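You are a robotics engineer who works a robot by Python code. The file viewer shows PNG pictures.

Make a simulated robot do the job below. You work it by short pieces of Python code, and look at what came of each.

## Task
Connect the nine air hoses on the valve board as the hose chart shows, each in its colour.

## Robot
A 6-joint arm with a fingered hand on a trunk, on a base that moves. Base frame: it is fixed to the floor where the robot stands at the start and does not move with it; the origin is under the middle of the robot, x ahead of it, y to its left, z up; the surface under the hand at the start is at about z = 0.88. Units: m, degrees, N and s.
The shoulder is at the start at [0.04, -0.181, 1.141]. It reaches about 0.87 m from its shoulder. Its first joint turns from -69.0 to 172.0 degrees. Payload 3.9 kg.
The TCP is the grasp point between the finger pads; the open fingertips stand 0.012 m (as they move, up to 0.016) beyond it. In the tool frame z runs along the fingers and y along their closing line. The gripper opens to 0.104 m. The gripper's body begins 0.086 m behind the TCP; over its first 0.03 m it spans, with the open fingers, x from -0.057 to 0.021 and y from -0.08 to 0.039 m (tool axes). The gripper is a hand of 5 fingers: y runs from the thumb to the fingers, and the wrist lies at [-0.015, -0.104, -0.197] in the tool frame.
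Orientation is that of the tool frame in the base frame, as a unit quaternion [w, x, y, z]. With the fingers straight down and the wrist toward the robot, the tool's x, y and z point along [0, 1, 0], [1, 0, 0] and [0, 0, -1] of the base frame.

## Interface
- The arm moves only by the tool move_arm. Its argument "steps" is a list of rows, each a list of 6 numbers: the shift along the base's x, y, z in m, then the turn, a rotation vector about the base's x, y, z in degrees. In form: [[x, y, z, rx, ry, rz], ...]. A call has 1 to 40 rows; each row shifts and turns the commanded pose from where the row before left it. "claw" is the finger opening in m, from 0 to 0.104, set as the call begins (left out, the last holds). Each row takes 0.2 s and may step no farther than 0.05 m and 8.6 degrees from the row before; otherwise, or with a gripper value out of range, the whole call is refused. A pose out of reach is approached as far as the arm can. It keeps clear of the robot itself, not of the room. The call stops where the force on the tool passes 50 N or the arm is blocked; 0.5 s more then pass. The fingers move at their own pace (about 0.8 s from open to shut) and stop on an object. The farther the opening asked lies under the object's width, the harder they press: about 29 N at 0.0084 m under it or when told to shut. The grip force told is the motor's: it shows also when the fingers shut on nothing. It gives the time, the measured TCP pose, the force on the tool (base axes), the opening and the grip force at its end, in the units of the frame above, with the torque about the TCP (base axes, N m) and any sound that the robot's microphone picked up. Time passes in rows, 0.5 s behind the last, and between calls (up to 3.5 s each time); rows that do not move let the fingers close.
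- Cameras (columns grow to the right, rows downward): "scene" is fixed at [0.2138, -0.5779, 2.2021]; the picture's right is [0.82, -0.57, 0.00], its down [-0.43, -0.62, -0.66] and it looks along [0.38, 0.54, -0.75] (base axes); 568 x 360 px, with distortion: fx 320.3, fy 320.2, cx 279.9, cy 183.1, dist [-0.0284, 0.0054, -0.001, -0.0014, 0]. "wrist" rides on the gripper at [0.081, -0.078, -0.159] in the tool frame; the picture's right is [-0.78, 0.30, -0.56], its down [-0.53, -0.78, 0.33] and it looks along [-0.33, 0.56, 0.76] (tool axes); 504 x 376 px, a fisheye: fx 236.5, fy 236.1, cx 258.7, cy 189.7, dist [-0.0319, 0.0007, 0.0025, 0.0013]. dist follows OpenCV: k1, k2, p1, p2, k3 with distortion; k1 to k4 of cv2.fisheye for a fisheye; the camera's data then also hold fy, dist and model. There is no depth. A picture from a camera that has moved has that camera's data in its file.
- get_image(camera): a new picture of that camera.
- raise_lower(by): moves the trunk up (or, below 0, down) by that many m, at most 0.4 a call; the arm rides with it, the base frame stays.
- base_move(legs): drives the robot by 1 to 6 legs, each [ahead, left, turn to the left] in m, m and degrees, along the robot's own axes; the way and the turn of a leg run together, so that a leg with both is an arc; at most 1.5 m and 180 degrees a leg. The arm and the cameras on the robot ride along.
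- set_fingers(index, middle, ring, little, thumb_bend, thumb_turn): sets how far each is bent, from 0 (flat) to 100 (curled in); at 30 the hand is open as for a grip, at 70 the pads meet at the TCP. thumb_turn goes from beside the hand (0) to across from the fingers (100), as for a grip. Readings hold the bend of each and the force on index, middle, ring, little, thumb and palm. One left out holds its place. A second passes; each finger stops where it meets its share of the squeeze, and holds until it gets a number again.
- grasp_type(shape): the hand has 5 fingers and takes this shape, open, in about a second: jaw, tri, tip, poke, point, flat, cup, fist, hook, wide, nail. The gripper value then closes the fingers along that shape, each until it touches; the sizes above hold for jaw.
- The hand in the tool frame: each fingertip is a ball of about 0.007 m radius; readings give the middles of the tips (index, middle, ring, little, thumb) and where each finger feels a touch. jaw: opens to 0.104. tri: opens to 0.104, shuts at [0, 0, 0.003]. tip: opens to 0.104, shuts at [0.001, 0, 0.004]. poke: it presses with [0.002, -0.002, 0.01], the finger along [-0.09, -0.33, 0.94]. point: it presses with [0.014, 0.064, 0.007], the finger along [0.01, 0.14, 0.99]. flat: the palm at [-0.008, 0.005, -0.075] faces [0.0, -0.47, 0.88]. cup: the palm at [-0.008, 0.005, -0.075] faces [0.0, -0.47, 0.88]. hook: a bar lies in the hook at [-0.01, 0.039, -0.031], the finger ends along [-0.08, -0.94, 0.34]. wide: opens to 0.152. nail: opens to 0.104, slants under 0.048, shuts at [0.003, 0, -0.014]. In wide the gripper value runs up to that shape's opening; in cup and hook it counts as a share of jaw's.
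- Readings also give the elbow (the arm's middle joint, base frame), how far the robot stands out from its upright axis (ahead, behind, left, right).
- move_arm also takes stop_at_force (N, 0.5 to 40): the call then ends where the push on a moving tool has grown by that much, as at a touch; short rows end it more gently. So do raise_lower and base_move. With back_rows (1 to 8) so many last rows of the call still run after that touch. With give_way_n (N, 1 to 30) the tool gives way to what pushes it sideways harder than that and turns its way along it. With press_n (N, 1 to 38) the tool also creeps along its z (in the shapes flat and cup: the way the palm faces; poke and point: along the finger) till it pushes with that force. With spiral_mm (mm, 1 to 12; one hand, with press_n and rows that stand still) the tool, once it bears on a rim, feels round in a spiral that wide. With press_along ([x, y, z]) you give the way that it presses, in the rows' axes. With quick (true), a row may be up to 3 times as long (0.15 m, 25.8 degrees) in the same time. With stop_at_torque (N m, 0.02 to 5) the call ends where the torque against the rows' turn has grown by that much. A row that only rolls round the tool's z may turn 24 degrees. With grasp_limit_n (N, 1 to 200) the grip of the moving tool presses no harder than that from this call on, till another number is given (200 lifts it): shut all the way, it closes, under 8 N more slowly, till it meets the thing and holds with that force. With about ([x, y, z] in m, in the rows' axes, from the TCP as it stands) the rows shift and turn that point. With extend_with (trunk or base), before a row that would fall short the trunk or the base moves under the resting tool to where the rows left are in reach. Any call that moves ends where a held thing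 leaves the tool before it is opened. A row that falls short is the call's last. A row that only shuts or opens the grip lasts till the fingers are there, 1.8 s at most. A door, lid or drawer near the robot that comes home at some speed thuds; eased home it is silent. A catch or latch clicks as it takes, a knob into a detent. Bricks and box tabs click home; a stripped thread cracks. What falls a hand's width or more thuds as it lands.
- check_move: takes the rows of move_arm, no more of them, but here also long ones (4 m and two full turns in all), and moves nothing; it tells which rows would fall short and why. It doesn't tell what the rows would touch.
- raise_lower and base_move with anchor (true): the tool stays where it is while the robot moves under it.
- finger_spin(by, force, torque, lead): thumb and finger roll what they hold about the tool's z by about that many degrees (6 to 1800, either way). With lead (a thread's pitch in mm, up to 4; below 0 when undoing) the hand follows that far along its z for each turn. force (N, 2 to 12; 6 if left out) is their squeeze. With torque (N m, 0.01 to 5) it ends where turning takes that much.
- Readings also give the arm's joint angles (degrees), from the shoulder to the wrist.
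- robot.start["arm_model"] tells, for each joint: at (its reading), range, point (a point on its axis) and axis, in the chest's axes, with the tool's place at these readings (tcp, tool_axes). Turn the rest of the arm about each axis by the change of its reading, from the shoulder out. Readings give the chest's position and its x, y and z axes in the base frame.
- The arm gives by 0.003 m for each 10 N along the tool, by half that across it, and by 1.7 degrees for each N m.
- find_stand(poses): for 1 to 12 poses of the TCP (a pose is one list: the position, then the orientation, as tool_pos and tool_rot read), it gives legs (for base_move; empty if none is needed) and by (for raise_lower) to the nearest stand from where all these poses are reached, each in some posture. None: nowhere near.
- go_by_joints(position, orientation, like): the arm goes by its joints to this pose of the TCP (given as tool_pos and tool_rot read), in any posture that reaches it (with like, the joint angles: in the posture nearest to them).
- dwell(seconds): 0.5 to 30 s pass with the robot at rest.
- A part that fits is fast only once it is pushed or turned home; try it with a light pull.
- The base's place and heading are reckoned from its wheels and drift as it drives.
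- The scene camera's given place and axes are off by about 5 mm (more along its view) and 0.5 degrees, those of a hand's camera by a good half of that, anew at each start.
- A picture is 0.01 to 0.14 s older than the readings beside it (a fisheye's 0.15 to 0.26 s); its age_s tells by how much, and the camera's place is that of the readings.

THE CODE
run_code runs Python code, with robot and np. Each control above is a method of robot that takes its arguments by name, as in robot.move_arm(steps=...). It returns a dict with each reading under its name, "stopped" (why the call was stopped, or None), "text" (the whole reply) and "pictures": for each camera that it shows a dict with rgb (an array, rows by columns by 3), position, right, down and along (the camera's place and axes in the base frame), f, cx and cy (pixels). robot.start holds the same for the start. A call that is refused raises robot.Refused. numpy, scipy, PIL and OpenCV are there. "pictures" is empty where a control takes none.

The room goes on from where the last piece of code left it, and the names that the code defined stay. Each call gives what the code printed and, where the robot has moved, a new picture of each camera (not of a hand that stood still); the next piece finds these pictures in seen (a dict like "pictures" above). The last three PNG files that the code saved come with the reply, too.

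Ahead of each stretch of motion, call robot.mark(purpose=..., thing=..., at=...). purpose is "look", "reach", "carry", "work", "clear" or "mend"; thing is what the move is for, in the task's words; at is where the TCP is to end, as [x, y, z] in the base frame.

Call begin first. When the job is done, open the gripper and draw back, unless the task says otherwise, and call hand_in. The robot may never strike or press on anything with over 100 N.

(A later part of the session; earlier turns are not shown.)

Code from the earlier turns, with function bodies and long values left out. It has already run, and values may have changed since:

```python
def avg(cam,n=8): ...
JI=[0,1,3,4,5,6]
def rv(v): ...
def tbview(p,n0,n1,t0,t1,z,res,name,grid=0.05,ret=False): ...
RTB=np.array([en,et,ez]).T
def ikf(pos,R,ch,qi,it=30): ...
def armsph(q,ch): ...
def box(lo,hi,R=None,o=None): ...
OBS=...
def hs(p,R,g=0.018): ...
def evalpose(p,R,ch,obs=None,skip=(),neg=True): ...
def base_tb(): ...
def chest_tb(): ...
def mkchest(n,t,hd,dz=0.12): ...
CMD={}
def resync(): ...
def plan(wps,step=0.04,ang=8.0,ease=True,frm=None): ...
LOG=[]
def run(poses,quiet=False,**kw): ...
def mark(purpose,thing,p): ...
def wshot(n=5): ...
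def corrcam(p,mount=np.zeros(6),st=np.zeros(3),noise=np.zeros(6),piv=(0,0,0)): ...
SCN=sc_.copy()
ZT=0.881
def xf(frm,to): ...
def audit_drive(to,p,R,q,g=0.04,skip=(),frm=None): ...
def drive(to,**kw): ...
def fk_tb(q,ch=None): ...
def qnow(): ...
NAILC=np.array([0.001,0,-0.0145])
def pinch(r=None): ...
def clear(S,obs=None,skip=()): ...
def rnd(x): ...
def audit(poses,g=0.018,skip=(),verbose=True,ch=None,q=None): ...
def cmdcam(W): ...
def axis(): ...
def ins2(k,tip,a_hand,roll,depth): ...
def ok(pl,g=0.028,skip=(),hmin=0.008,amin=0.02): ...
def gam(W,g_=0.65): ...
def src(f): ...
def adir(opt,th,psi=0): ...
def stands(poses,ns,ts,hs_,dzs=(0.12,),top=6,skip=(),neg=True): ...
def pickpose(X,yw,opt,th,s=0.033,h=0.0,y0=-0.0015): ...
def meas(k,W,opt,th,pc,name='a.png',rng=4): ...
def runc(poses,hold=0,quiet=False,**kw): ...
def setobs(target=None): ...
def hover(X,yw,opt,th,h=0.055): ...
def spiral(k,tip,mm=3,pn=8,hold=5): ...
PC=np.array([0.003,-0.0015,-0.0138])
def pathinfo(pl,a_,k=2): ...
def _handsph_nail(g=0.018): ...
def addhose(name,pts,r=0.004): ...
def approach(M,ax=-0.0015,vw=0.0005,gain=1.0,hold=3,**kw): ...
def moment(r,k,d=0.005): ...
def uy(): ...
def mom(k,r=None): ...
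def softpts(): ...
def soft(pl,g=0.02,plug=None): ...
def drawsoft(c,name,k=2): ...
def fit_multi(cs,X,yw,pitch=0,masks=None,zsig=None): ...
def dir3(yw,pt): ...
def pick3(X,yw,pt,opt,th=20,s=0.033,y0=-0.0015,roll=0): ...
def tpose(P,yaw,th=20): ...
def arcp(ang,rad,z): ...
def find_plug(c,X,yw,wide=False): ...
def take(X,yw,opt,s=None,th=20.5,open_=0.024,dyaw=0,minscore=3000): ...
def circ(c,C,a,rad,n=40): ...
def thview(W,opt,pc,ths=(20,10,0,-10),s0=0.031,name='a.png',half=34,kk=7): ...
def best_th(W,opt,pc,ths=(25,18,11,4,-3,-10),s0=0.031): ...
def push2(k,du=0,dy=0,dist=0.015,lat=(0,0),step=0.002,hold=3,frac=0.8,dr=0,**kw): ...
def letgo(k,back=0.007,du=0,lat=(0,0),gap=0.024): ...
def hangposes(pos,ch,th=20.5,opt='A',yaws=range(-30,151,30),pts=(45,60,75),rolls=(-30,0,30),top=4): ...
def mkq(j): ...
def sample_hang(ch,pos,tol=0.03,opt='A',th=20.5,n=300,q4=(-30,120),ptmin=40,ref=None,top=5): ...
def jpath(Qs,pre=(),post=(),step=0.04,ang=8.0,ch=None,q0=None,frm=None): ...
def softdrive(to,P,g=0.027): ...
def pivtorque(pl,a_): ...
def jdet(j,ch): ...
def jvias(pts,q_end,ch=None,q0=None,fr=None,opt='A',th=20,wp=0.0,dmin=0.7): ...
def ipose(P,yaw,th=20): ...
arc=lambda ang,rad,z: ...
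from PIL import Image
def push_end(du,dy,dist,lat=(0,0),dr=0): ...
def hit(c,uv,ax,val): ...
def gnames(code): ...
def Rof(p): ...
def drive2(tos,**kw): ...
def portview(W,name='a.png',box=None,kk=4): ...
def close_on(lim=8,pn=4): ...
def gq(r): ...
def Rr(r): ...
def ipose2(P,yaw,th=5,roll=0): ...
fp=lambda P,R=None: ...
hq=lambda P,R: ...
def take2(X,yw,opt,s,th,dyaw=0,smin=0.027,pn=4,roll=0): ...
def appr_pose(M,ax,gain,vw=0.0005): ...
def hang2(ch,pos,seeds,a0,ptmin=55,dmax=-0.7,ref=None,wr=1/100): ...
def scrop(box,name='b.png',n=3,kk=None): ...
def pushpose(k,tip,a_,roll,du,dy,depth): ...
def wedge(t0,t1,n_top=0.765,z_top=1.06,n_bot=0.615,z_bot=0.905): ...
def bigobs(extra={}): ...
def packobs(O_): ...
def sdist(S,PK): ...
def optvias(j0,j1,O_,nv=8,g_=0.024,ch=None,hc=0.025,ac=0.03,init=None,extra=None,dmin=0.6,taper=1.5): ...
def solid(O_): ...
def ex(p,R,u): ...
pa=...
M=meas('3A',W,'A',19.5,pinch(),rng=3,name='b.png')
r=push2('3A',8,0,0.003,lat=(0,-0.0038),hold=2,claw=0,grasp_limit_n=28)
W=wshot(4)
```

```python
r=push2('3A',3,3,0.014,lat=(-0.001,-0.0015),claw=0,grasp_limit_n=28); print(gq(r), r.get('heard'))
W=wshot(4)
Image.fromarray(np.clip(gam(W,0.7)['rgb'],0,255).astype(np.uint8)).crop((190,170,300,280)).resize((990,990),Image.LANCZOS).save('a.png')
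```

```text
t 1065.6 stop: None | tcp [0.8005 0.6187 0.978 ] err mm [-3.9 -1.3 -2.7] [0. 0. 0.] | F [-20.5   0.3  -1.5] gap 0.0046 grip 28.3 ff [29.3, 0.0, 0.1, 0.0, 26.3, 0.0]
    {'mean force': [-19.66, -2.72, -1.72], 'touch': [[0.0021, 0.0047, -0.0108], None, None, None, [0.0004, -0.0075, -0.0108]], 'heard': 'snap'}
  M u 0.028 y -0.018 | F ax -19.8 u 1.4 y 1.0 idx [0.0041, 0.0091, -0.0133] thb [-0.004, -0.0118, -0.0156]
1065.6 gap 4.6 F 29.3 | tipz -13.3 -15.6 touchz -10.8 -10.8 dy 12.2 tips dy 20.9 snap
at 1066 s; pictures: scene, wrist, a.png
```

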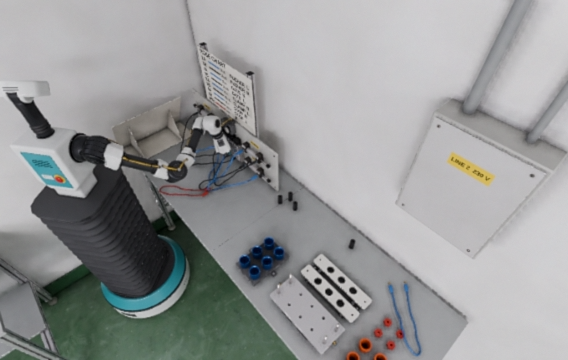

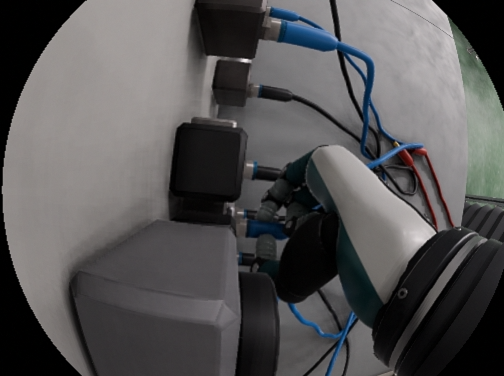

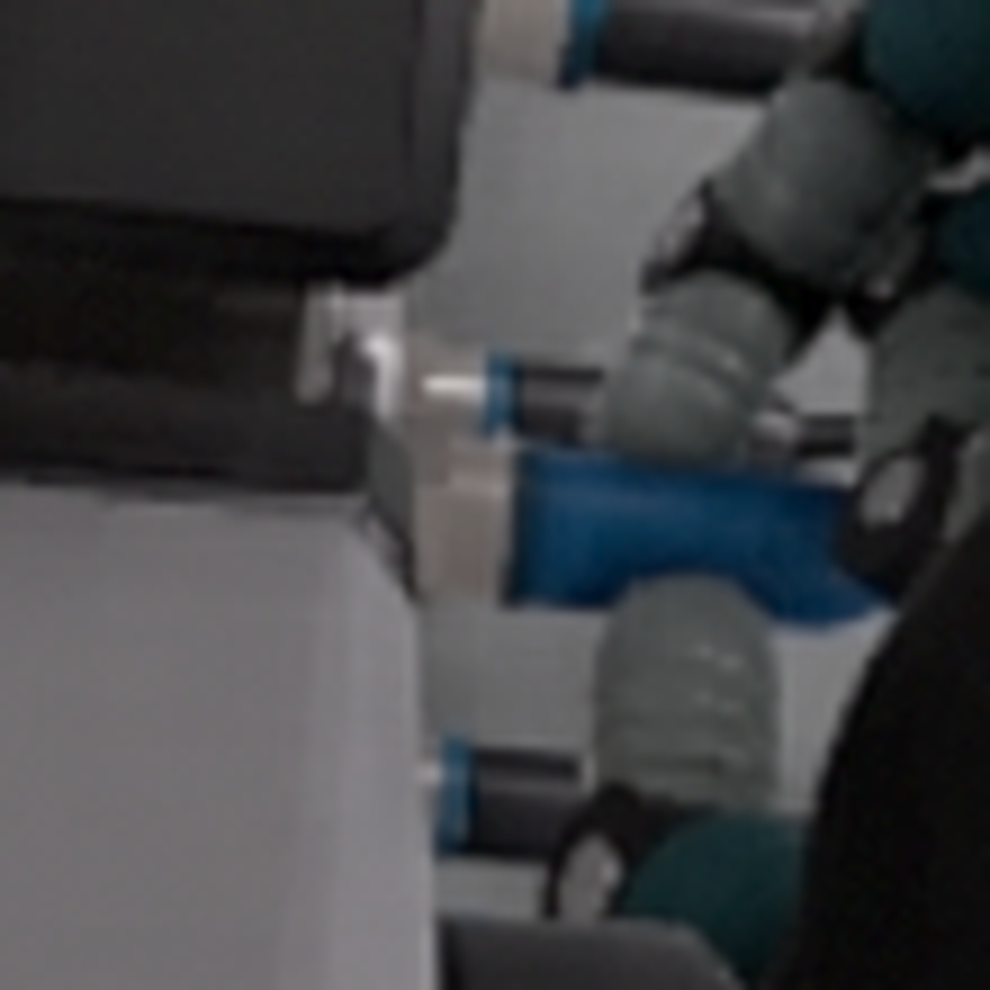

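```python
r=letgo('3A',0.006,3,lat=(0.0005,0.002),gap=0.023); resync()
S=avg('scene',5); Sc=corrcam(S,SCN)
tbview(gam(Sc,0.9),0.55,1.02,-0.85,-0.25,ZT+0.006,0.0006,'b.png')
for k in ('table','cups','plate','bars','orange','knobs','sp3','sp4','cab','wallB'): print(k,(OBS[k][0]-OBS[k][1]).round(3),(OBS[k][0]+OBS[k][1]).round(3))
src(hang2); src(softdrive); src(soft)
```

```text
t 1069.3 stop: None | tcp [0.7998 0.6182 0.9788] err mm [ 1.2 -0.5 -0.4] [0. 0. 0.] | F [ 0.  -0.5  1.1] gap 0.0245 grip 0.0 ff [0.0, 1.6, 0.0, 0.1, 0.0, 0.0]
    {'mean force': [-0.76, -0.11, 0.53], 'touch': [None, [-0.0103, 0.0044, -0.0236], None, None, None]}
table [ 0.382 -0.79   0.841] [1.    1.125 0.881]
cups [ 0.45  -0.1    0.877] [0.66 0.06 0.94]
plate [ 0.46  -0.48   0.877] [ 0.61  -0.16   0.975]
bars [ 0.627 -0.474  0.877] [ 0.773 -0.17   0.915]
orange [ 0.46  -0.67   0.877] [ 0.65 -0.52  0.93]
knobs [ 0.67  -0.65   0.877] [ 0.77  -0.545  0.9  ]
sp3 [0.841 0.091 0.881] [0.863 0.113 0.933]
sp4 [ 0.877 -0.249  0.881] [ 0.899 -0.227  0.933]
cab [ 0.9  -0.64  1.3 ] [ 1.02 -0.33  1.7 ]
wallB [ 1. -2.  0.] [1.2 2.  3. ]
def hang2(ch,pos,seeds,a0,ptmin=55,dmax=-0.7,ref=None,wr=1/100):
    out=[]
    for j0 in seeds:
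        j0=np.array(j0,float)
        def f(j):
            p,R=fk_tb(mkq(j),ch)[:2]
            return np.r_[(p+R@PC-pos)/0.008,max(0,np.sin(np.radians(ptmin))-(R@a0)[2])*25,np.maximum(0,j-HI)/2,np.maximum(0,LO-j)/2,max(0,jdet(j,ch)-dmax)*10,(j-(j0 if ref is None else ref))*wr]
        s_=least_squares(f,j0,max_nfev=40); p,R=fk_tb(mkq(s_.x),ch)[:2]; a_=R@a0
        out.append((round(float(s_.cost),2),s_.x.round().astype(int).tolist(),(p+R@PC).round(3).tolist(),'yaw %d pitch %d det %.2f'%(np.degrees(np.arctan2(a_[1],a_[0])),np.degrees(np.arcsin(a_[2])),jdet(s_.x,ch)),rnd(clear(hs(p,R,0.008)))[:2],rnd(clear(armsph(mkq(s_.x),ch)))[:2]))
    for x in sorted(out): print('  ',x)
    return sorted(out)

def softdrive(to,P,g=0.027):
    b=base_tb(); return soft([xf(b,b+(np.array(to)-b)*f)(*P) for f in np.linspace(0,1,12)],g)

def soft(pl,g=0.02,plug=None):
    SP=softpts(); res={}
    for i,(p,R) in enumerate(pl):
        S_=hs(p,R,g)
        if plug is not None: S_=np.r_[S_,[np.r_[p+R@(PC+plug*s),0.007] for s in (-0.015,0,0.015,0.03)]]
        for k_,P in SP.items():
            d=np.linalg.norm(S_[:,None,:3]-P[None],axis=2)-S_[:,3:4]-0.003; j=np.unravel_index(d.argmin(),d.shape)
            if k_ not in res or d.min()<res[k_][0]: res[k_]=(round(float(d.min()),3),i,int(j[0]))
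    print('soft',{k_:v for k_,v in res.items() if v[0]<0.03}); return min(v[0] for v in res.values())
at 1069 s; pictures: scene, wrist, b.png
```

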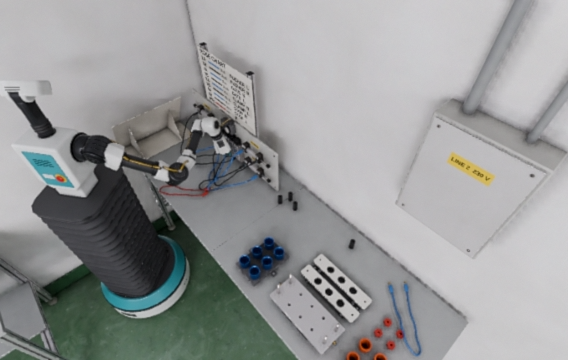

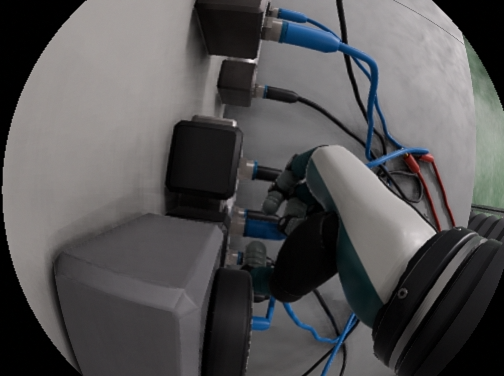

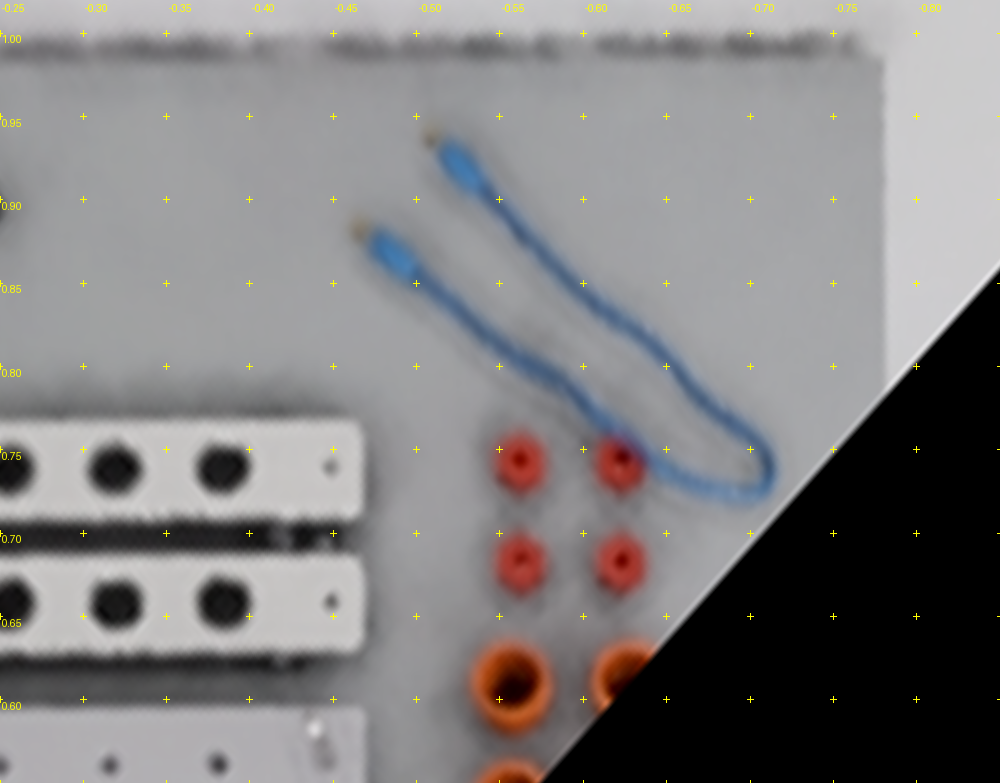

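```python
Xb=np.array([0.866,-0.470,ZT+0.007]); ywb=50
res=stands([pickpose(Xb,ywb,'A',23),hover(Xb,ywb,'A',23,0.10)],(0.03,0.065),(-0.55,-0.45,-0.35,-0.25),(20,34,45),dzs=(0.17,),top=8)
for x in res[:5]:
    ch=mkchest(*x[2]); print(x[2],evalpose(*pickpose(Xb,ywb,'A',23),ch)[0][JI].round(0).tolist())
ch=chest_tb()
for j in ([8,48,117,16,-90,90],[10,45,110,15,-95,100],[15,50,105,20,-95,110]):
    p,R=fk_tb(mkq(j),ch)[:2]; a__=R@adir('A',23); print(j,(p+R@PC).round(3),np.degrees(np.arctan2(a__[1],a__[0])).round(),np.degrees(np.arcsin(a__[2])).round())
print(qnow()[JI].round(0))
for x in LOG[-60:]:
    if 880<x['time_s']<915: print(round(x['time_s'],1),(np.array(x['tool_pos'])@RTB).round(3),np.round(x['joint angles']).tolist() if 'joint angles' in x else list(x.keys()))
```

```text
(31, [31, 49], (0.065, -0.35, 45, 0.17))
(31, [31, 52], (0.065, -0.25, 45, 0.17))
(23, [23, 45], (0.065, -0.45, 45, 0.17))
(13, [13, 39], (0.065, -0.35, 34, 0.17))
(13, [13, 40], (0.065, -0.25, 34, 0.17))
(7, [7, 37], (0.03, -0.35, 45, 0.17))
(-4, [-4, 31], (0.065, -0.55, 45, 0.17))
(0.065, -0.35, 45, 0.17) [22.0, 37.0, 52.0, 3.0, -49.0, 85.0]
(0.065, -0.25, 45, 0.17) [13.0, 47.0, 51.0, 17.0, -42.0, 81.0]
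(0.065, -0.45, 45, 0.17) [33.0, 26.0, 43.0, -11.0, -50.0, 88.0]
(0.065, -0.35, 34, 0.17) [41.0, 23.0, 33.0, -10.0, -42.0, 77.0]
(0.065, -0.25, 34, 0.17) [37.0, 32.0, 34.0, 5.0, -39.0, 67.0]
[8, 48, 117, 16, -90, 90] [0.739 0.717 1.085] 61.0 2.0
[10, 45, 110, 15, -95, 100] [0.751 0.691 1.05 ] 46.0 2.0
[15, 50, 105, 20, -95, 110] [0.789 0.667 1.086] 35.0 7.0
[ 16.  50.  89.  37. -98. 151.]
881.5 [ 0.844 -0.398  0.905] [34.0, 44.0, 0.0, 50.0, 30.0, -71.0, 13.0]
885.5 [ 0.784 -0.388  0.909] [22.0, 47.0, 0.0, 69.0, 35.0, -83.0, 23.0]
887.8 [ 0.795 -0.334  0.91 ] [32.0, 38.0, 0.0, 62.0, 25.0, -85.0, 20.0]
889.6 [ 0.845 -0.359  0.915] [9.0, 52.0, 0.0, 72.0, 46.0, -46.0, 42.0]
890.8 [ 0.845 -0.357  0.876] [10.0, 48.0, 0.0, 66.0, 46.0, -41.0, 38.0]
891.8 [ 0.845 -0.359  0.874] [11.0, 48.0, 0.0, 66.0, 46.0, -41.0, 37.0]
893.6 [ 0.844 -0.358  0.873] [11.0, 48.0, 0.0, 65.0, 46.0, -40.0, 37.0]
894.7 [ 0.846 -0.359  0.893] [9.0, 51.0, 0.0, 70.0, 47.0, -42.0, 41.0]
895.9 [ 0.836 -0.384  0.935] [-8.0, 63.0, 0.0, 81.0, 50.0, -31.0, 67.0]
905.4 [ 0.797 -0.613  1.31 ] [34.0, 36.0, 0.0, 111.0, -15.0, -87.0, 115.0]
911.7 [ 0.777 -0.638  1.544] [75.0, 23.0, 0.0, 94.0, -33.0, -92.0, 95.0]
at 1069 s; pictures: none, as the robot has not moved
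```

```python
ch=chest_tb(); Rc=CMD['R']; pc0=CMD['p']
pre=[(pc0-Rc[:,2]*0.016-axis()*0.006,Rc),(pc0-Rc[:,2]*0.04-axis()*0.025+[0,0.012,0],Rc@rv([0,0,0]))]
jr=[4,45,120,14,-92,105]; pr=fk_tb(mkq(jr),ch)[:2]; print((pr[0]+pr[1]@PC).round(3))
pl=jpath([jr],pre=pre,step=0.035,ang=8); print(len(pl),ok(pl,0.024,skip=('plug 3A','hose 3A'),hmin=0.004,amin=0.012)); pathinfo(pl,adir('A',24),2)
OBS['wedge']=wedge(0.37,0.84)
tos=[(0.04,0.45,42),(0.065,-0.45,44)]
audit_drive(tos[0],*pr,mkq(jr),g=0.024)
p1_=xf(base_tb(),np.array(tos[0]))(*pr)
audit_drive(tos[1],*p1_,mkq(jr),g=0.024,frm=tos[0])
audit_drive(tos[1],*pr,mkq(jr),g=0.024)
del OBS['wedge']
```

```text
[0.716 0.723 1.062]
rows 12 ikerr 0.000 jump 10 margin (7, 1, [2, 66, 103, 53, -93, 165]) arm (0.073, 'gauge', 6, 0) hand (0.021, 'fit 3A', 4, 0) end [4, 45, 120, 14, -92, 105]
12 True
[0.784 0.604 1.003] yaw -10 pitch -5 | [0.753 0.617 1.022] yaw -4 pitch -3 | [0.748 0.645 1.024] yaw 9 pitch 1 | [0.741 0.672 1.03 ] yaw 23 pitch 4 | [0.731 0.697 1.042] yaw 36 pitch 7 | [0.719 0.719 1.058] yaw 48 pitch 7 | [0.716 0.723 1.062] yaw 50 pitch 7 | 
drive [-0.243 -0.213  2.1  ] arm (0.14353083077534462, 'table', 2, np.float64(0.0)) hand (0.009775556051104063, 'wedge', 1, np.float64(0.0)) max n 0.083
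drive [-0.596 -0.675  2.   ] arm (0.0761078889328666, 'plate', 2, np.float64(0.71)) hand (0.03931290803905888, 'wedge', 1, np.float64(0.0)) max n 0.065
drive [-0.829 -0.895  4.1  ] arm (0.07286587599585526, 'plate', 2, np.float64(0.79)) hand (0.009775556051104063, 'wedge', 1, np.float64(0.0)) max n 0.083
at 1069 s; pictures: scene, wrist
```

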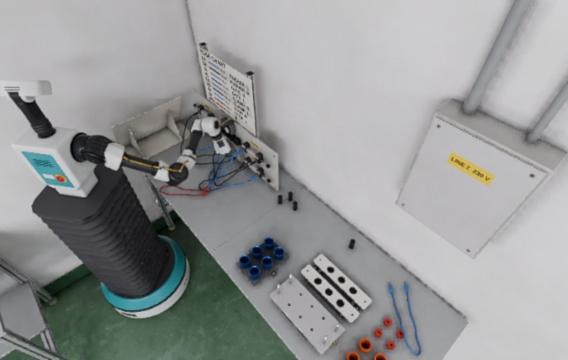

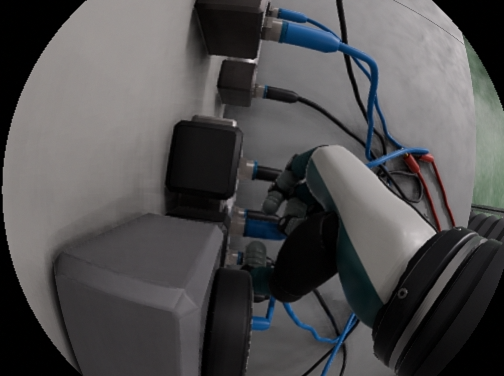

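```python
mark('clear','blue hose plug in 3A',pr[0])
r=run(pl)
if not r['stopped']:
    W=wshot(4); Image.fromarray(np.clip(gam(W,0.7)['rgb'],0,255).astype(np.uint8)).resize((1008,752),Image.LANCZOS).save('a.png')
    mark('reach','last blue hose',xf(base_tb(),np.array(tos[1]))(*pr)[0])
    r=drive2(tos)
    W=wshot(4); c=cmdcam(W); X,yw,sc=find_plug(c,Xb,ywb,wide=True)
    tbview(gam(c,0.7),0.65,1.0,-0.75,-0.35,ZT+0.007,0.0004,'b.png',grid=0.05)
```

```text
t 1072.4 stop: None | tcp [0.7204 0.7252 1.048 ] err mm [ 1.3 -1.1 -0.1] [-0.2 -0.1  0.1] | F [0.  0.3 0. ] gap 0.0232 grip 0.1 ff [0.0, 0.1, 0.0, 0.1, 0.1, 0.0]
t 1082.1 stop: None | tcp [ 0.7222 -0.4435  1.0486] err mm None None | F [1.1 1.  0.1] gap 0.0232 grip 0.0 ff [0.1, 0.0, 0.0, 0.0, 0.1, 0.1]
base [ 0.0811 -0.4516 44.6   ]
plug [ 0.8554 -0.4838  0.888 ] yaw 53.1 score 1551
at 1082 s; pictures: scene, wrist, a.png, b.png
```

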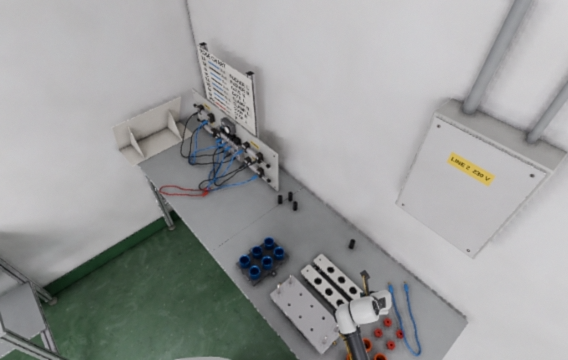

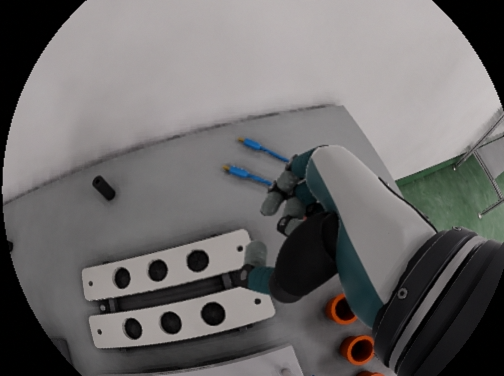

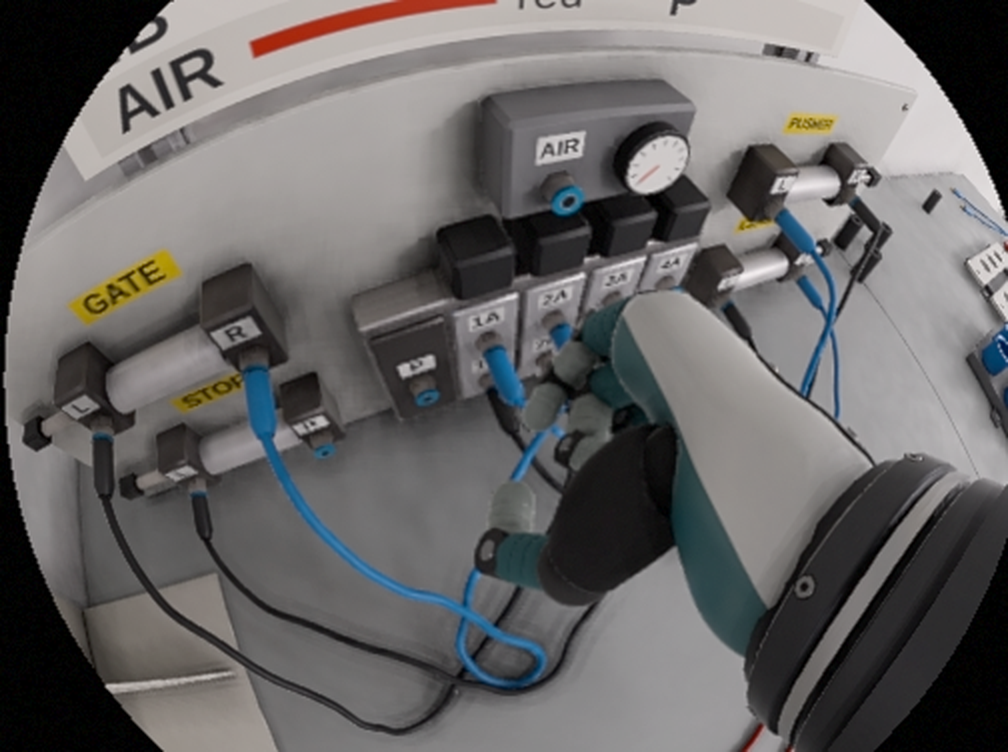

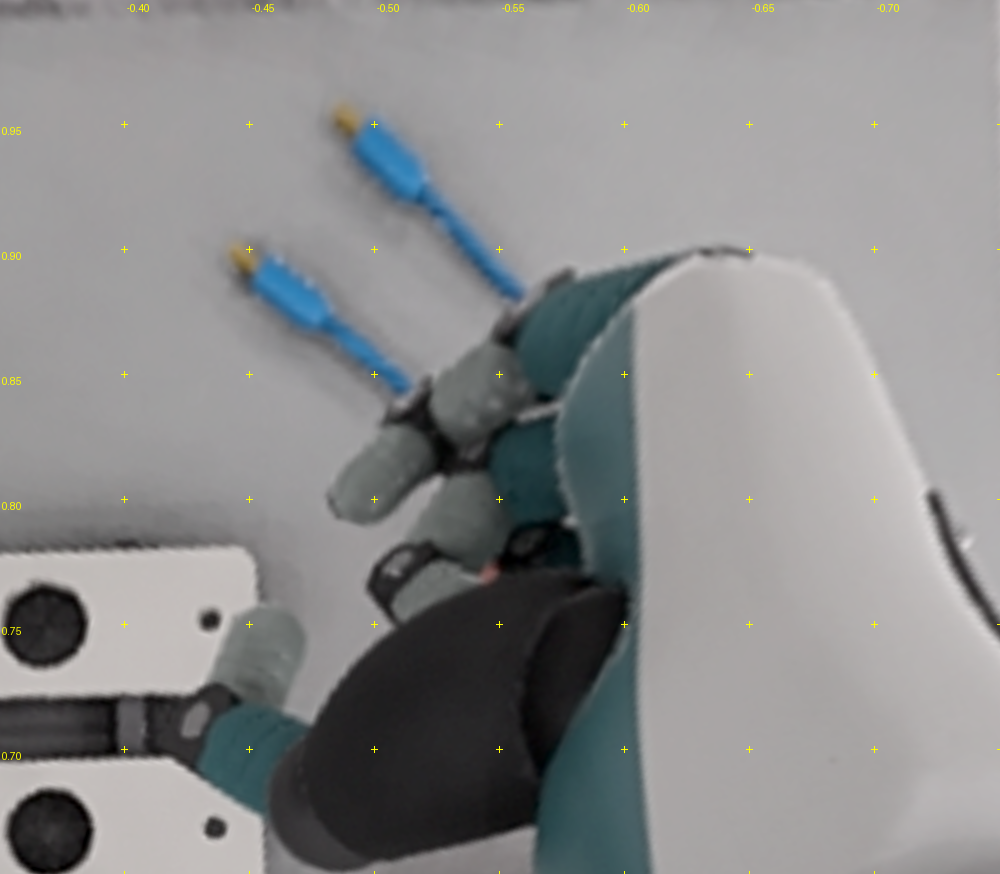

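```python
X,yw,sc=find_plug(c,np.array([0.883,-0.466,ZT+0.007]),53,wide=True)
ph,Rh=hover(X,yw,'A',23,h=0.035)
pl=jpath([(ph+[-0.03,0.003,0.045],Rh),(ph,Rh)],step=0.035,ang=7)
if ok(pl,0.024,skip=('table',)):
    mark('reach','last blue hose plug',pickpose(X,yw,'A',23)[0])
    r=run(pl,hold=1)
    W=wshot(4); c=cmdcam(W); X,yw,sc=find_plug(c,X,yw)
    if sc>3000: r=take2(X,yw,'A',0.0345,23,pn=5)
```

```text
plug [ 0.8827 -0.4652  0.888 ] yaw 52.1 score 2901
rows 8 ikerr 0.000 jump 9 margin (25, 0, [6, 44, 116, 12, -90, 102]) arm (0.066, 'plate', 4, 7) hand (0.06, 'bars', 5, 6) end [28, 29, 60, -5, -61, 84]
t 1085.2 stop: None | tcp [ 0.8803 -0.4695  0.9099] err mm [0.9 2.3 0.6] [ 0.1 -0.  -0.1] | F [0.5 0.1 0. ] gap 0.0232 grip 0.1 ff [0.1, 0.0, 0.0, 0.0, 0.0, 0.0]
plug [ 0.8812 -0.4659  0.888 ] yaw 53.4 score 5437
rows 4 ikerr 0.000 jump 2 margin (41, 2, [29, 28, 54, -6, -55, 84]) arm (0.048, 'plate', 4, 3) hand (0.047, 'bars', 6, 3) end [29, 28, 53, -7, -54, 84]
t 1086.4 stop: None | tcp [ 0.8816 -0.4658  0.877 ] err mm [-0.4  1.6 -0.3] [ 0.1  0.1 -0. ] | F [-0.2 -0.2  0.5] gap 0.0232 grip 0.1 ff [0.0, 0.0, 0.0, 0.1, 0.1, 0.0]
plug [ 0.882  -0.4641  0.888 ] yaw 54.4 score 7397
s 0.0361 lat -0.0000
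t 1087.4 stop: None | tcp [ 0.8813 -0.465   0.8732] err mm None None | F [-0.4 -0.5  4.4] gap 0.0235 grip 0.1 ff [0.7, 0.0, 0.0, 0.1, 4.1, 0.1]
    {'mean force': [-0.21, -0.25, 1.77], 'touch': [[-0.0021, 0.0229, -0.0084], None, None, None, [-0.0022, -0.0226, -0.0078]]}
pinch z 0.8869
t 1089.2 stop: None | tcp [ 0.8815 -0.4654  0.8727] err mm [ 0.3 -0.4 -0.5] [-0.1 -0.1 -0.1] | F [-0.1 -0.4  5.4] gap 0.0091 grip 8.0 ff [9.6, 0.1, 0.0, 0.0, 8.6, 0.0]
    {'mean force': [0.38, -0.31, 4.12], 'touch': [[0.0025, 0.0071, -0.0121], None, None, None, [0.0026, -0.0084, -0.0142]]}
1089.2 gap 9.1 F 9.6 | tipz -13.7 -16.8 touchz -12.1 -14.2 dy 15.5 tips dy 22.7
at 1089 s; pictures: scene, wrist, b.png
```

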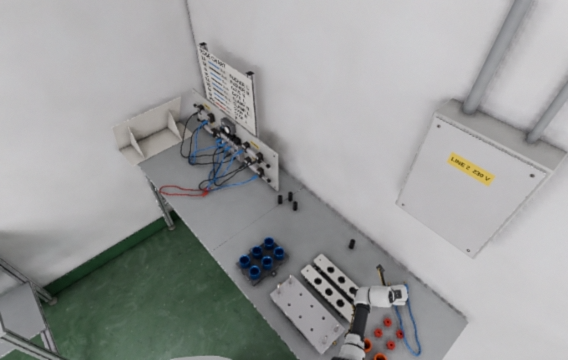

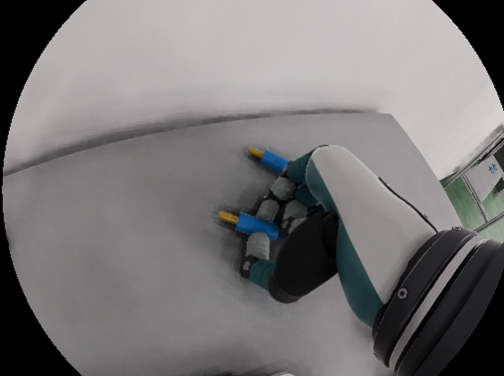

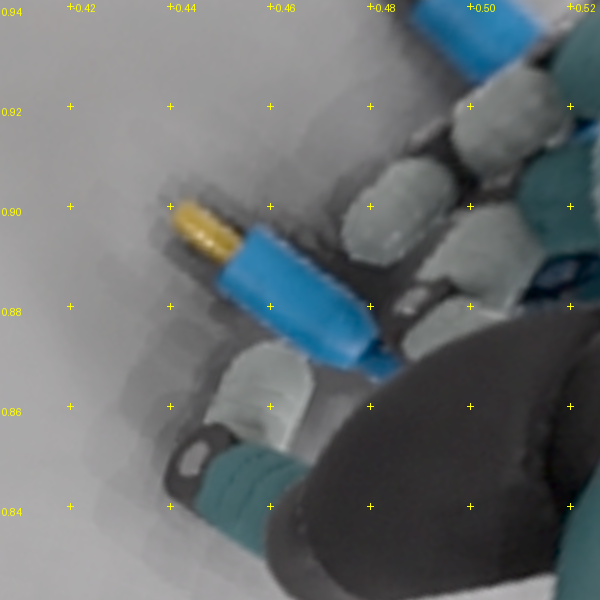

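```python
setobs('4A'); a0=adir('A',20,-6); tip=NAILC+a0*0.034
for roll in (20,26,32,38,44): print(roll,[rnd(clear(hs(*ins2('4A',tip,a0,roll,d),0.008))) for d in (-0.012,0.018)])
poses=[ins2('4A',tip,a0,30,-0.03),ins2('4A',tip,a0,30,0.018)]
res=stands(poses,(-0.06,-0.04,-0.02,0.0),(0.66,0.72,0.78),(40,50,58),dzs=(0.17,),top=12)
seeds=[[75,24,93,-32,-92,95],[60,0,115,-30,-95,70],[40,10,125,-60,-80,90],[30,20,125,-20,-90,110]]
for st_ in ((-0.02,0.72,50),(-0.02,0.78,58)):
    ch=mkchest(*st_,0.17); print(st_)
    for pos in ([0.49,0.87,1.46],[0.56,0.77,1.32]):
        hang2(ch,np.array(pos),seeds[1:3],a0,ptmin=65,dmax=-0.6)
```

```text
20 [(0.011, 'plug 3A', 5), (0.007, 'plug 3A', 5)]
26 [(0.012, 'hose PUSHER L', 3), (0.01, 'plug PUSHER L', 3)]
32 [(0.009, 'hose PUSHER L', 3), (0.009, 'hose PUSHER L', 3)]
38 [(0.009, 'hose PUSHER L', 3), (0.009, 'hose PUSHER L', 3)]
44 [(0.012, 'hose PUSHER L', 3), (0.009, 'hose PUSHER L', 15)]
(24, [26, 24], (-0.02, 0.72, 50, 0.17))
(24, [24, 26], (0.0, 0.72, 50, 0.17))
(22, [31, 22], (-0.02, 0.78, 50, 0.17))
(21, [24, 21], (-0.04, 0.66, 58, 0.17))
(20, [20, 22], (-0.02, 0.66, 50, 0.17))
(19, [19, 23], (0.0, 0.66, 50, 0.17))
(18, [18, 20], (0.0, 0.72, 40, 0.17))
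(18, [22, 18], (0.0, 0.78, 40, 0.17))
(16, [17, 16], (0.0, 0.66, 40, 0.17))
(15, [15, 28], (-0.02, 0.66, 58, 0.17))
(-99, [0, -99], (-0.06, 0.66, 40, 0.17))
(-99, [26, -99], (-0.06, 0.66, 50, 0.17))
(-0.02, 0.72, 50)
   (0.02, [55, -6, 132, -35, -98, 80], [0.49, 0.87, 1.46], 'yaw 72 pitch 64 det -1.26', (0.251, 'wallL'), (0.103, 'cardface'))
   (0.06, [39, -10, 132, -43, -61, 88], [0.49, 0.87, 1.46], 'yaw 118 pitch 71 det -0.93', (0.247, 'wallL'), (0.158, 'cardface'))
   (0.05, [25, 9, 125, -58, -86, 117], [0.56, 0.77, 1.32], 'yaw 35 pitch 64 det -1.43', (0.206, 'cardface'), (0.14, 'table'))
   (0.21, [26, 12, 128, -50, -92, 118], [0.56, 0.77, 1.32], 'yaw 26 pitch 64 det -1.24', (0.229, 'cardface'), (0.138, 'table'))
(-0.02, 0.78, 58)
   (0.01, [41, 3, 132, -68, -78, 90], [0.49, 0.87, 1.46], 'yaw 77 pitch 67 det -1.04', (0.211, 'wallL'), (0.082, 'cardface'))
   (0.07, [55, 2, 132, -60, -100, 82], [0.49, 0.87, 1.46], 'yaw 45 pitch 64 det -1.15', (0.234, 'wallL'), (0.028, 'cardface'))
   (0.82, [-1, 45, 113, -77, -101, 155], [0.56, 0.776, 1.32], 'yaw 97 pitch 67 det -1.44', (0.087, 'cardface'), (0.08, 'cardface'))
   (1.18, [0, 45, 114, -77, -101, 155], [0.56, 0.776, 1.32], 'yaw 97 pitch 68 det -1.43', (0.087, 'cardface'), (0.08, 'cardface'))
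at 1089 s; pictures: none, as the robot has not moved
```

```python
STB=(-0.02,0.72,50); chB=mkchest(*STB,0.17)
o_=hang2(chB,np.array([0.475,0.875,1.60]),[[65,0,120,-35,-95,80],[55,-6,132,-35,-98,80]],a0,ptmin=72,dmax=-0.7)
Jh=np.array(o_[0][1],float)
def track(pts,pitch,sig=0.02,a=None):
    pts=np.array(pts,float); us=np.r_[0,np.cumsum(np.linalg.norm(np.diff(pts,axis=0),axis=1))]; us/=us[-1]
    def ex(p,R,u):
        T_=np.array([np.interp(u,us,pts[:,i]) for i in range(3)]); d=R@a0
        return np.r_[(p+R@PC-T_)/sig,max(0,np.interp(u,us,pitch)-np.degrees(np.arcsin(d[2])))/5]
    return ex
ch=chest_tb(); pre=[(CMD['p']+[-0.002,-0.003,0.022],CMD['R'])]; q_,e=ikf(*pre[0],ch,qnow(),60)
Ph=fk_tb(mkq(Jh),ch)[:2]; Phc=Ph[0]+Ph[1]@PC; print(Phc.round(3))
pts=[pre[0][0]+pre[0][1]@PC,[0.855,-0.52,1.02],[0.825,-0.575,1.20],[0.80,-0.57,1.40],[0.76,-0.50,1.56],Phc]
O_=solid(bigobs())
ini=[[5,45,85,10,-55,95],[15,35,110,-20,-80,115],[50,28,103,-25,-90,105],[75,20,95,-33,-92,95]]
vh=optvias(q_[JI],Jh,O_,nv=12,init=ini,g_=0.008,hc=0.05,ac=0.04,taper=2.5,extra=track(pts,[0,25,55,65,70,70]),dmin=0.6)
pl=jpath(vh+[list(Jh)],pre=pre,step=0.035,ang=7); print(len(pl),ok(pl,0.008,skip=('table',))); pathinfo(pl,a0,3)
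```

```text
(0.01, [72, -6, 122, -31, -92, 80], [0.475, 0.875, 1.6], 'yaw 106 pitch 73 det -1.78', (0.247, 'wallL'), (0.111, 'cardface'))
   (0.02, [70, -5, 124, -29, -89, 81], [0.475, 0.875, 1.6], 'yaw 117 pitch 73 det -1.68', (0.248, 'wallL'), (0.105, 'cardface'))
[ 0.608 -0.327  1.578]
cost 20.9 [[22, 31, 72, -14, -68, 106], [17, 35, 89, -30, -84, 137], [24, 39, 96, -39, -94, 144], [40, 39, 101, -41, -96, 135], [59, 31, 106, -37, -91, 118], [69, 15, 113, -34, -90, 100]]
rows 30 ikerr 0.000 jump 7 margin (16, 29, [72, -6, 122, -31, -92, 80]) arm (0.056, 'plate', 4, 0) hand (0.051, 'bars', 6, 0) end [72, -6, 122, -31, -92, 80]
30 True
[ 0.877 -0.469  0.907] yaw 59 pitch 3 | [ 0.87  -0.497  0.975] yaw 43 pitch 13 | [ 0.857 -0.525  1.048] yaw 29 pitch 27 | [ 0.839 -0.553  1.138] yaw 17 pitch 44 | [ 0.823 -0.571  1.237] yaw 10 pitch 56 | [ 0.81  -0.57   1.339] yaw 4 pitch 64 | [ 0.792 -0.552  1.437] yaw 3 pitch 70 | [ 0.759 -0.508  1.522] yaw 15 pitch 75 | [ 0.704 -0.438  1.565] yaw 50 pitch 77 | [ 0.639 -0.362  1.576] yaw 84 pitch 74 | [ 0.608 -0.327  1.578] yaw 97 pitch 72 |
at 1089 s; pictures: scene, wrist
```

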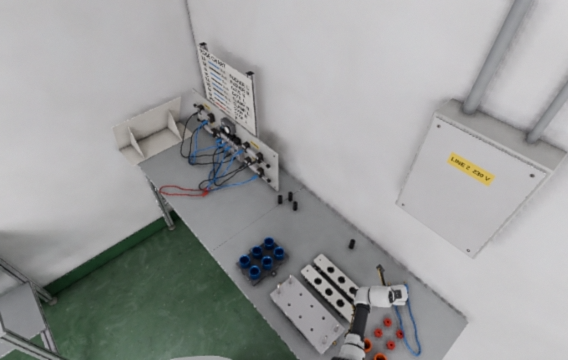

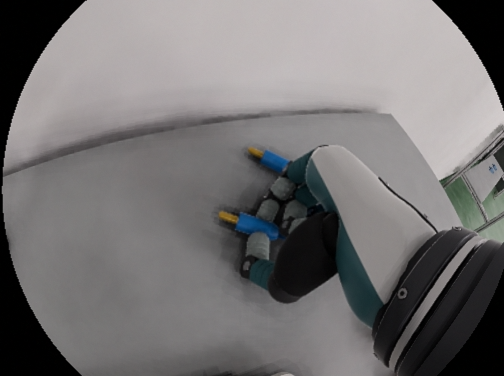

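```python
ch=chest_tb(); dz_now=0.17+(ch[0][2]-mkchest(*base_tb(),0.17)[0][2]); print(dz_now)
chB=xf(base_tb(),np.array(STB,float))(*ch)
o_=hang2(chB,np.array([0.475,0.875,1.60]),[Jh],a0,ptmin=72,dmax=-0.7); Jh=np.array(o_[0][1],float)
Ph=fk_tb(mkq(Jh),ch)[:2]; Phc=Ph[0]+Ph[1]@PC
pts=[pre[0][0]+pre[0][1]@PC,[0.86,-0.52,1.02],[0.838,-0.575,1.20],[0.836,-0.57,1.40],[0.825,-0.53,1.53],[0.74,-0.44,1.59],Phc]
vh=optvias(q_[JI],Jh,O_,nv=12,init=vh,g_=0.008,hc=0.04,ac=0.04,taper=2.5,extra=track(pts,[0,25,55,65,70,70,70],sig=0.012),dmin=0.6)
plh=jpath(vh+[list(Jh)],pre=pre,step=0.035,ang=7); print(len(plh),ok(plh,0.008,skip=('table',))); pathinfo(plh,a0,3)
# lay
pe=ins2('4A',tip,a0,30,-0.03); qe=evalpose(*pe,chB)[0]; print(qe[JI].round(0))
OB_=solid(bigobs({'wedge':wedge(0.37,0.52),'wedge2':wedge(0.78,0.96),'slab':box([0.53,0.36,0.5],[0.8,0.9,0.905])}))
ptsl=[[0.475,0.875,1.60],[0.46,0.885,1.46],[0.52,0.815,1.365],[0.595,0.725,1.265],[0.665,0.645,1.16],[0.715,0.59,1.06],pe[0]+pe[1]@PC]
vl=optvias(Jh,qe[JI],OB_,nv=12,ch=chB,init=[[55,-6,132,-35,-98,80],[25,9,125,-58,-86,117],[10,35,110,-30,-95,140],[12,45,90,10,-98,145]],g_=0.008,hc=0.03,ac=0.04,taper=2.5,extra=track(ptsl,[70,68,65,58,42,20,0],sig=0.015),dmin=0.6)
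PB=fk_tb(mkq(Jh),chB)[:2]
pll=jpath(vl+[pe],step=0.035,ang=7,ch=chB,q0=mkq(Jh),frm=PB); audit(pll,0.008,ch=chB,q=mkq(Jh)); pathinfo(pll,a0,3)
```

```text
0.16249999999999995
   (0.0, [74, -7, 124, -31, -91, 80], [0.475, 0.875, 1.6], 'yaw 116 pitch 74 det -1.66', (0.247, 'wallL'), (0.096, 'cardface'))
cost 23.3 [[22, 31, 73, -15, -68, 107], [18, 36, 89, -30, -84, 138], [27, 40, 94, -37, -91, 145], [46, 40, 95, -37, -89, 135], [64, 32, 97, -33, -84, 118], [71, 16, 109, -32, -86, 99]]
rows 32 ikerr 0.000 jump 7 margin (15, 31, [74, -7, 124, -31, -91, 80]) arm (0.056, 'plate', 4, 0) hand (0.051, 'bars', 6, 0) end [74, -7, 124, -31, -91, 80]
32 True
[ 0.877 -0.469  0.907] yaw 59 pitch 3 | [ 0.871 -0.498  0.974] yaw 43 pitch 13 | [ 0.86  -0.526  1.045] yaw 30 pitch 27 | [ 0.847 -0.555  1.133] yaw 18 pitch 43 | [ 0.839 -0.572  1.231] yaw 11 pitch 55 | [ 0.838 -0.573  1.331] yaw 5 pitch 64 | [ 0.834 -0.561  1.431] yaw 4 pitch 69 | [ 0.813 -0.524  1.521] yaw 15 pitch 75 | [ 0.758 -0.462  1.574] yaw 44 pitch 78 | [ 0.683 -0.401  1.595] yaw 78 pitch 77 | [ 0.601 -0.346  1.599] yaw 108 pitch 75 | [ 0.59  -0.339  1.599] yaw 111 pitch 74 | 
[  5.  67.  78.  53. -86. 145.]
cost 22.6 [[68, -9, 129, -34, -96, 83], [56, -10, 133, -44, -100, 94], [40, 1, 132, -50, -99, 110], [19, 24, 126, -47, -100, 127], [1, 45, 117, -32, -100, 142], [-4, 59, 106, 1, -100, 149]]
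rows 27 ikerr 0.000 jump 9 margin (11, 3, [61, -11, 132, -38, -100, 89]) arm (0.079, 'cardface', 2, 2) hand (0.019, 'hose PUSHER L', 3, 26) end [5, 67, 78, 53, -86, 145]
[0.474 0.881 1.579] yaw 108 pitch 76 | [0.483 0.876 1.477] yaw 45 pitch 74 | [0.514 0.835 1.391] yaw 12 pitch 65 | [0.555 0.775 1.32 ] yaw 10 pitch 62 | [0.603 0.717 1.252] yaw 25 pitch 57 | [0.653 0.664 1.18 ] yaw 32 pitch 45 | [0.701 0.62  1.106] yaw 22 pitch 30 | [0.728 0.592 1.048] yaw 13 pitch 15 | [0.741 0.575 1.004] yaw 5 pitch 4 | [0.746 0.57  0.988] yaw 1 pitch 0 |
at 1089 s; pictures: scene, wrist
```

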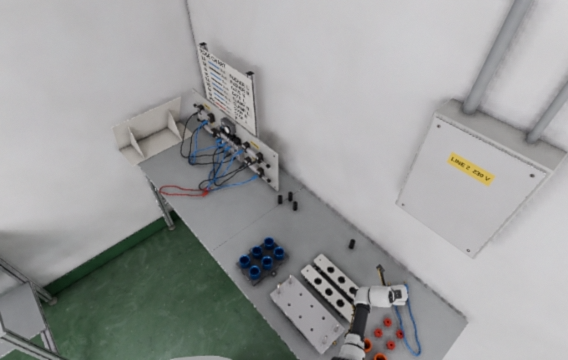

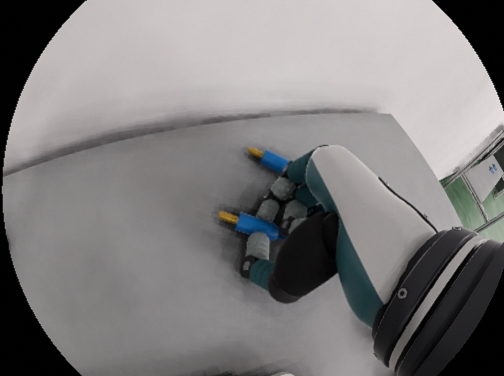

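```python
def hosearm(pl,ch,q):
    out=[]
    for p,R in pl:
        q,e=ikf(p,R,ch,q); S_=armsph(q,ch); t_=p+R@(PC-a0*0.04); m=S_[:,2]<t_[2]
        out.append(round(float((np.linalg.norm(S_[m,:2]-t_[:2],axis=1)-S_[m,3]).min()),2) if m.any() else 9)
    return out
h1=hosearm(plh,ch,qnow()); h2=hosearm(pll,chB,mkq(Jh)); print(h1[::3],h2[::3])
if min(h1)>0.05:
    mark('carry','last blue hose to the valve board',Ph[0])
    r=run(plan(pre,step=0.012,ease=False)); print(gq(r))
    if not r['stopped'] and gq(r) and r['finger_gap']>0.0065:
        pl=jpath(vh+[list(Jh)],step=0.032,ang=7)
        r=run(pl,claw=0,grasp_limit_n=14); print(gq(r))
        S=scrop((280,100,480,360),n=1)
```

```text
[9, 9, 9, 0.28, 0.21, 0.17, 0.17, 0.17, 0.16, 0.14, 0.12] [0.12, 0.15, 0.15, 0.16, 0.16, 0.19, 9, 9, 9]
t 1090.1 stop: None | tcp [ 0.8777 -0.4687  0.8917] err mm [-1.9 -0.3 -3. ] [0.1 0.  0.1] | F [ 0.6 -0.3 -0.5] gap 0.0088 grip 3.4 ff [3.5, 0.0, 0.0, 0.0, 3.5, 0.0]
    {'touch': [[0.0033, 0.0058, -0.0144], None, None, None, [0.0025, -0.0071, -0.0152]]}
1090.1 gap 8.8 F 3.5 | tipz -13.0 -16.8 touchz -14.4 -15.2 dy 12.9 tips dy 24.0
t 1097.2 stop: None | tcp [ 0.6009 -0.3301  1.5971] err mm [ 1.8 -1.5 -2.4] [ 0.1  0.  -0.1] | F [ 0.1 -0.  -0.4] gap 0.0076 grip 6.9 ff [5.5, 0.0, 0.0, 0.0, 5.6, 0.1]
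    {'touch': [[0.0032, 0.0054, -0.0145], None, None, None, [0.0033, -0.0087, -0.0145]]}
1097.2 gap 7.6 F 5.5 | tipz -13.8 -15.2 touchz -14.5 -14.5 dy 14.1 tips dy 22.6
at 1098 s; pictures: scene, wrist, b.png
```

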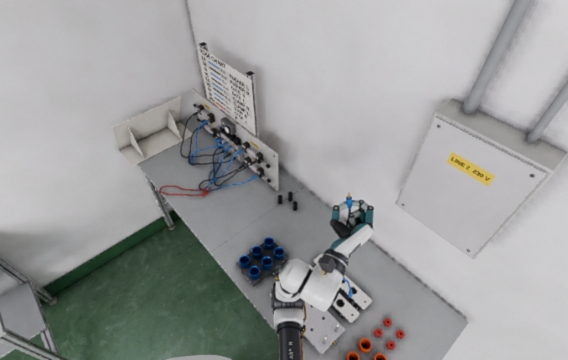

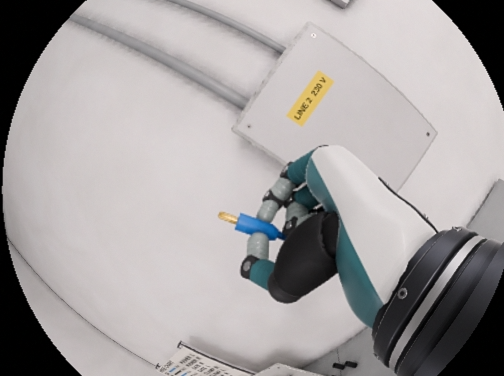

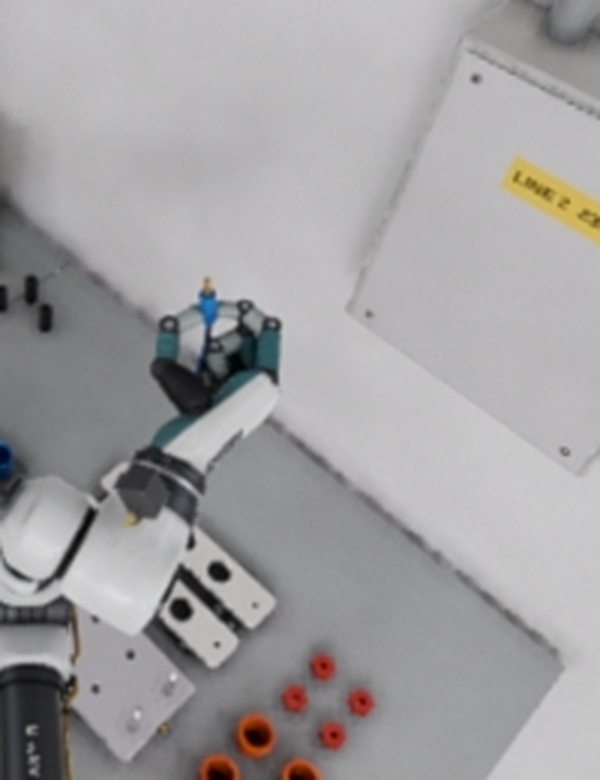

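```python
audit_drive(STB,CMD['p'],CMD['R'],qnow(),g=0.008)
mark('carry','last blue hose to the valve board',PB[0])
r=drive(STB); print(gq(r))
S=scrop((100,10,300,230),n=1)
print((CMD['p']+CMD['R']@PC).round(3))
```

```text
drive [0.793 0.869 5.4  ] arm (0.09386035178639923, 'cardface', 2, np.float64(1.0)) hand (0.24364801688172777, 'wallL', 5, np.float64(1.0)) max n 0.081
t 1104.4 stop: None | tcp [0.4706 0.866  1.5966] err mm None None | F [ 0.2 -0.6  0.1] gap 0.0076 grip 5.9 ff [5.5, 0.0, 0.1, 0.1, 5.6, 0.1]
    {'touch': [[0.0032, 0.0046, -0.0138], None, None, None, [0.0029, -0.0082, -0.0147]]}
base [-3.740e-02  7.065e-01  4.890e+01]
1104.4 gap 7.6 F 5.5 | tipz -13.8 -15.2 touchz -13.8 -14.7 dy 12.8 tips dy 22.6
[0.462 0.855 1.597]
at 1105 s; pictures: scene, wrist, b.png
```

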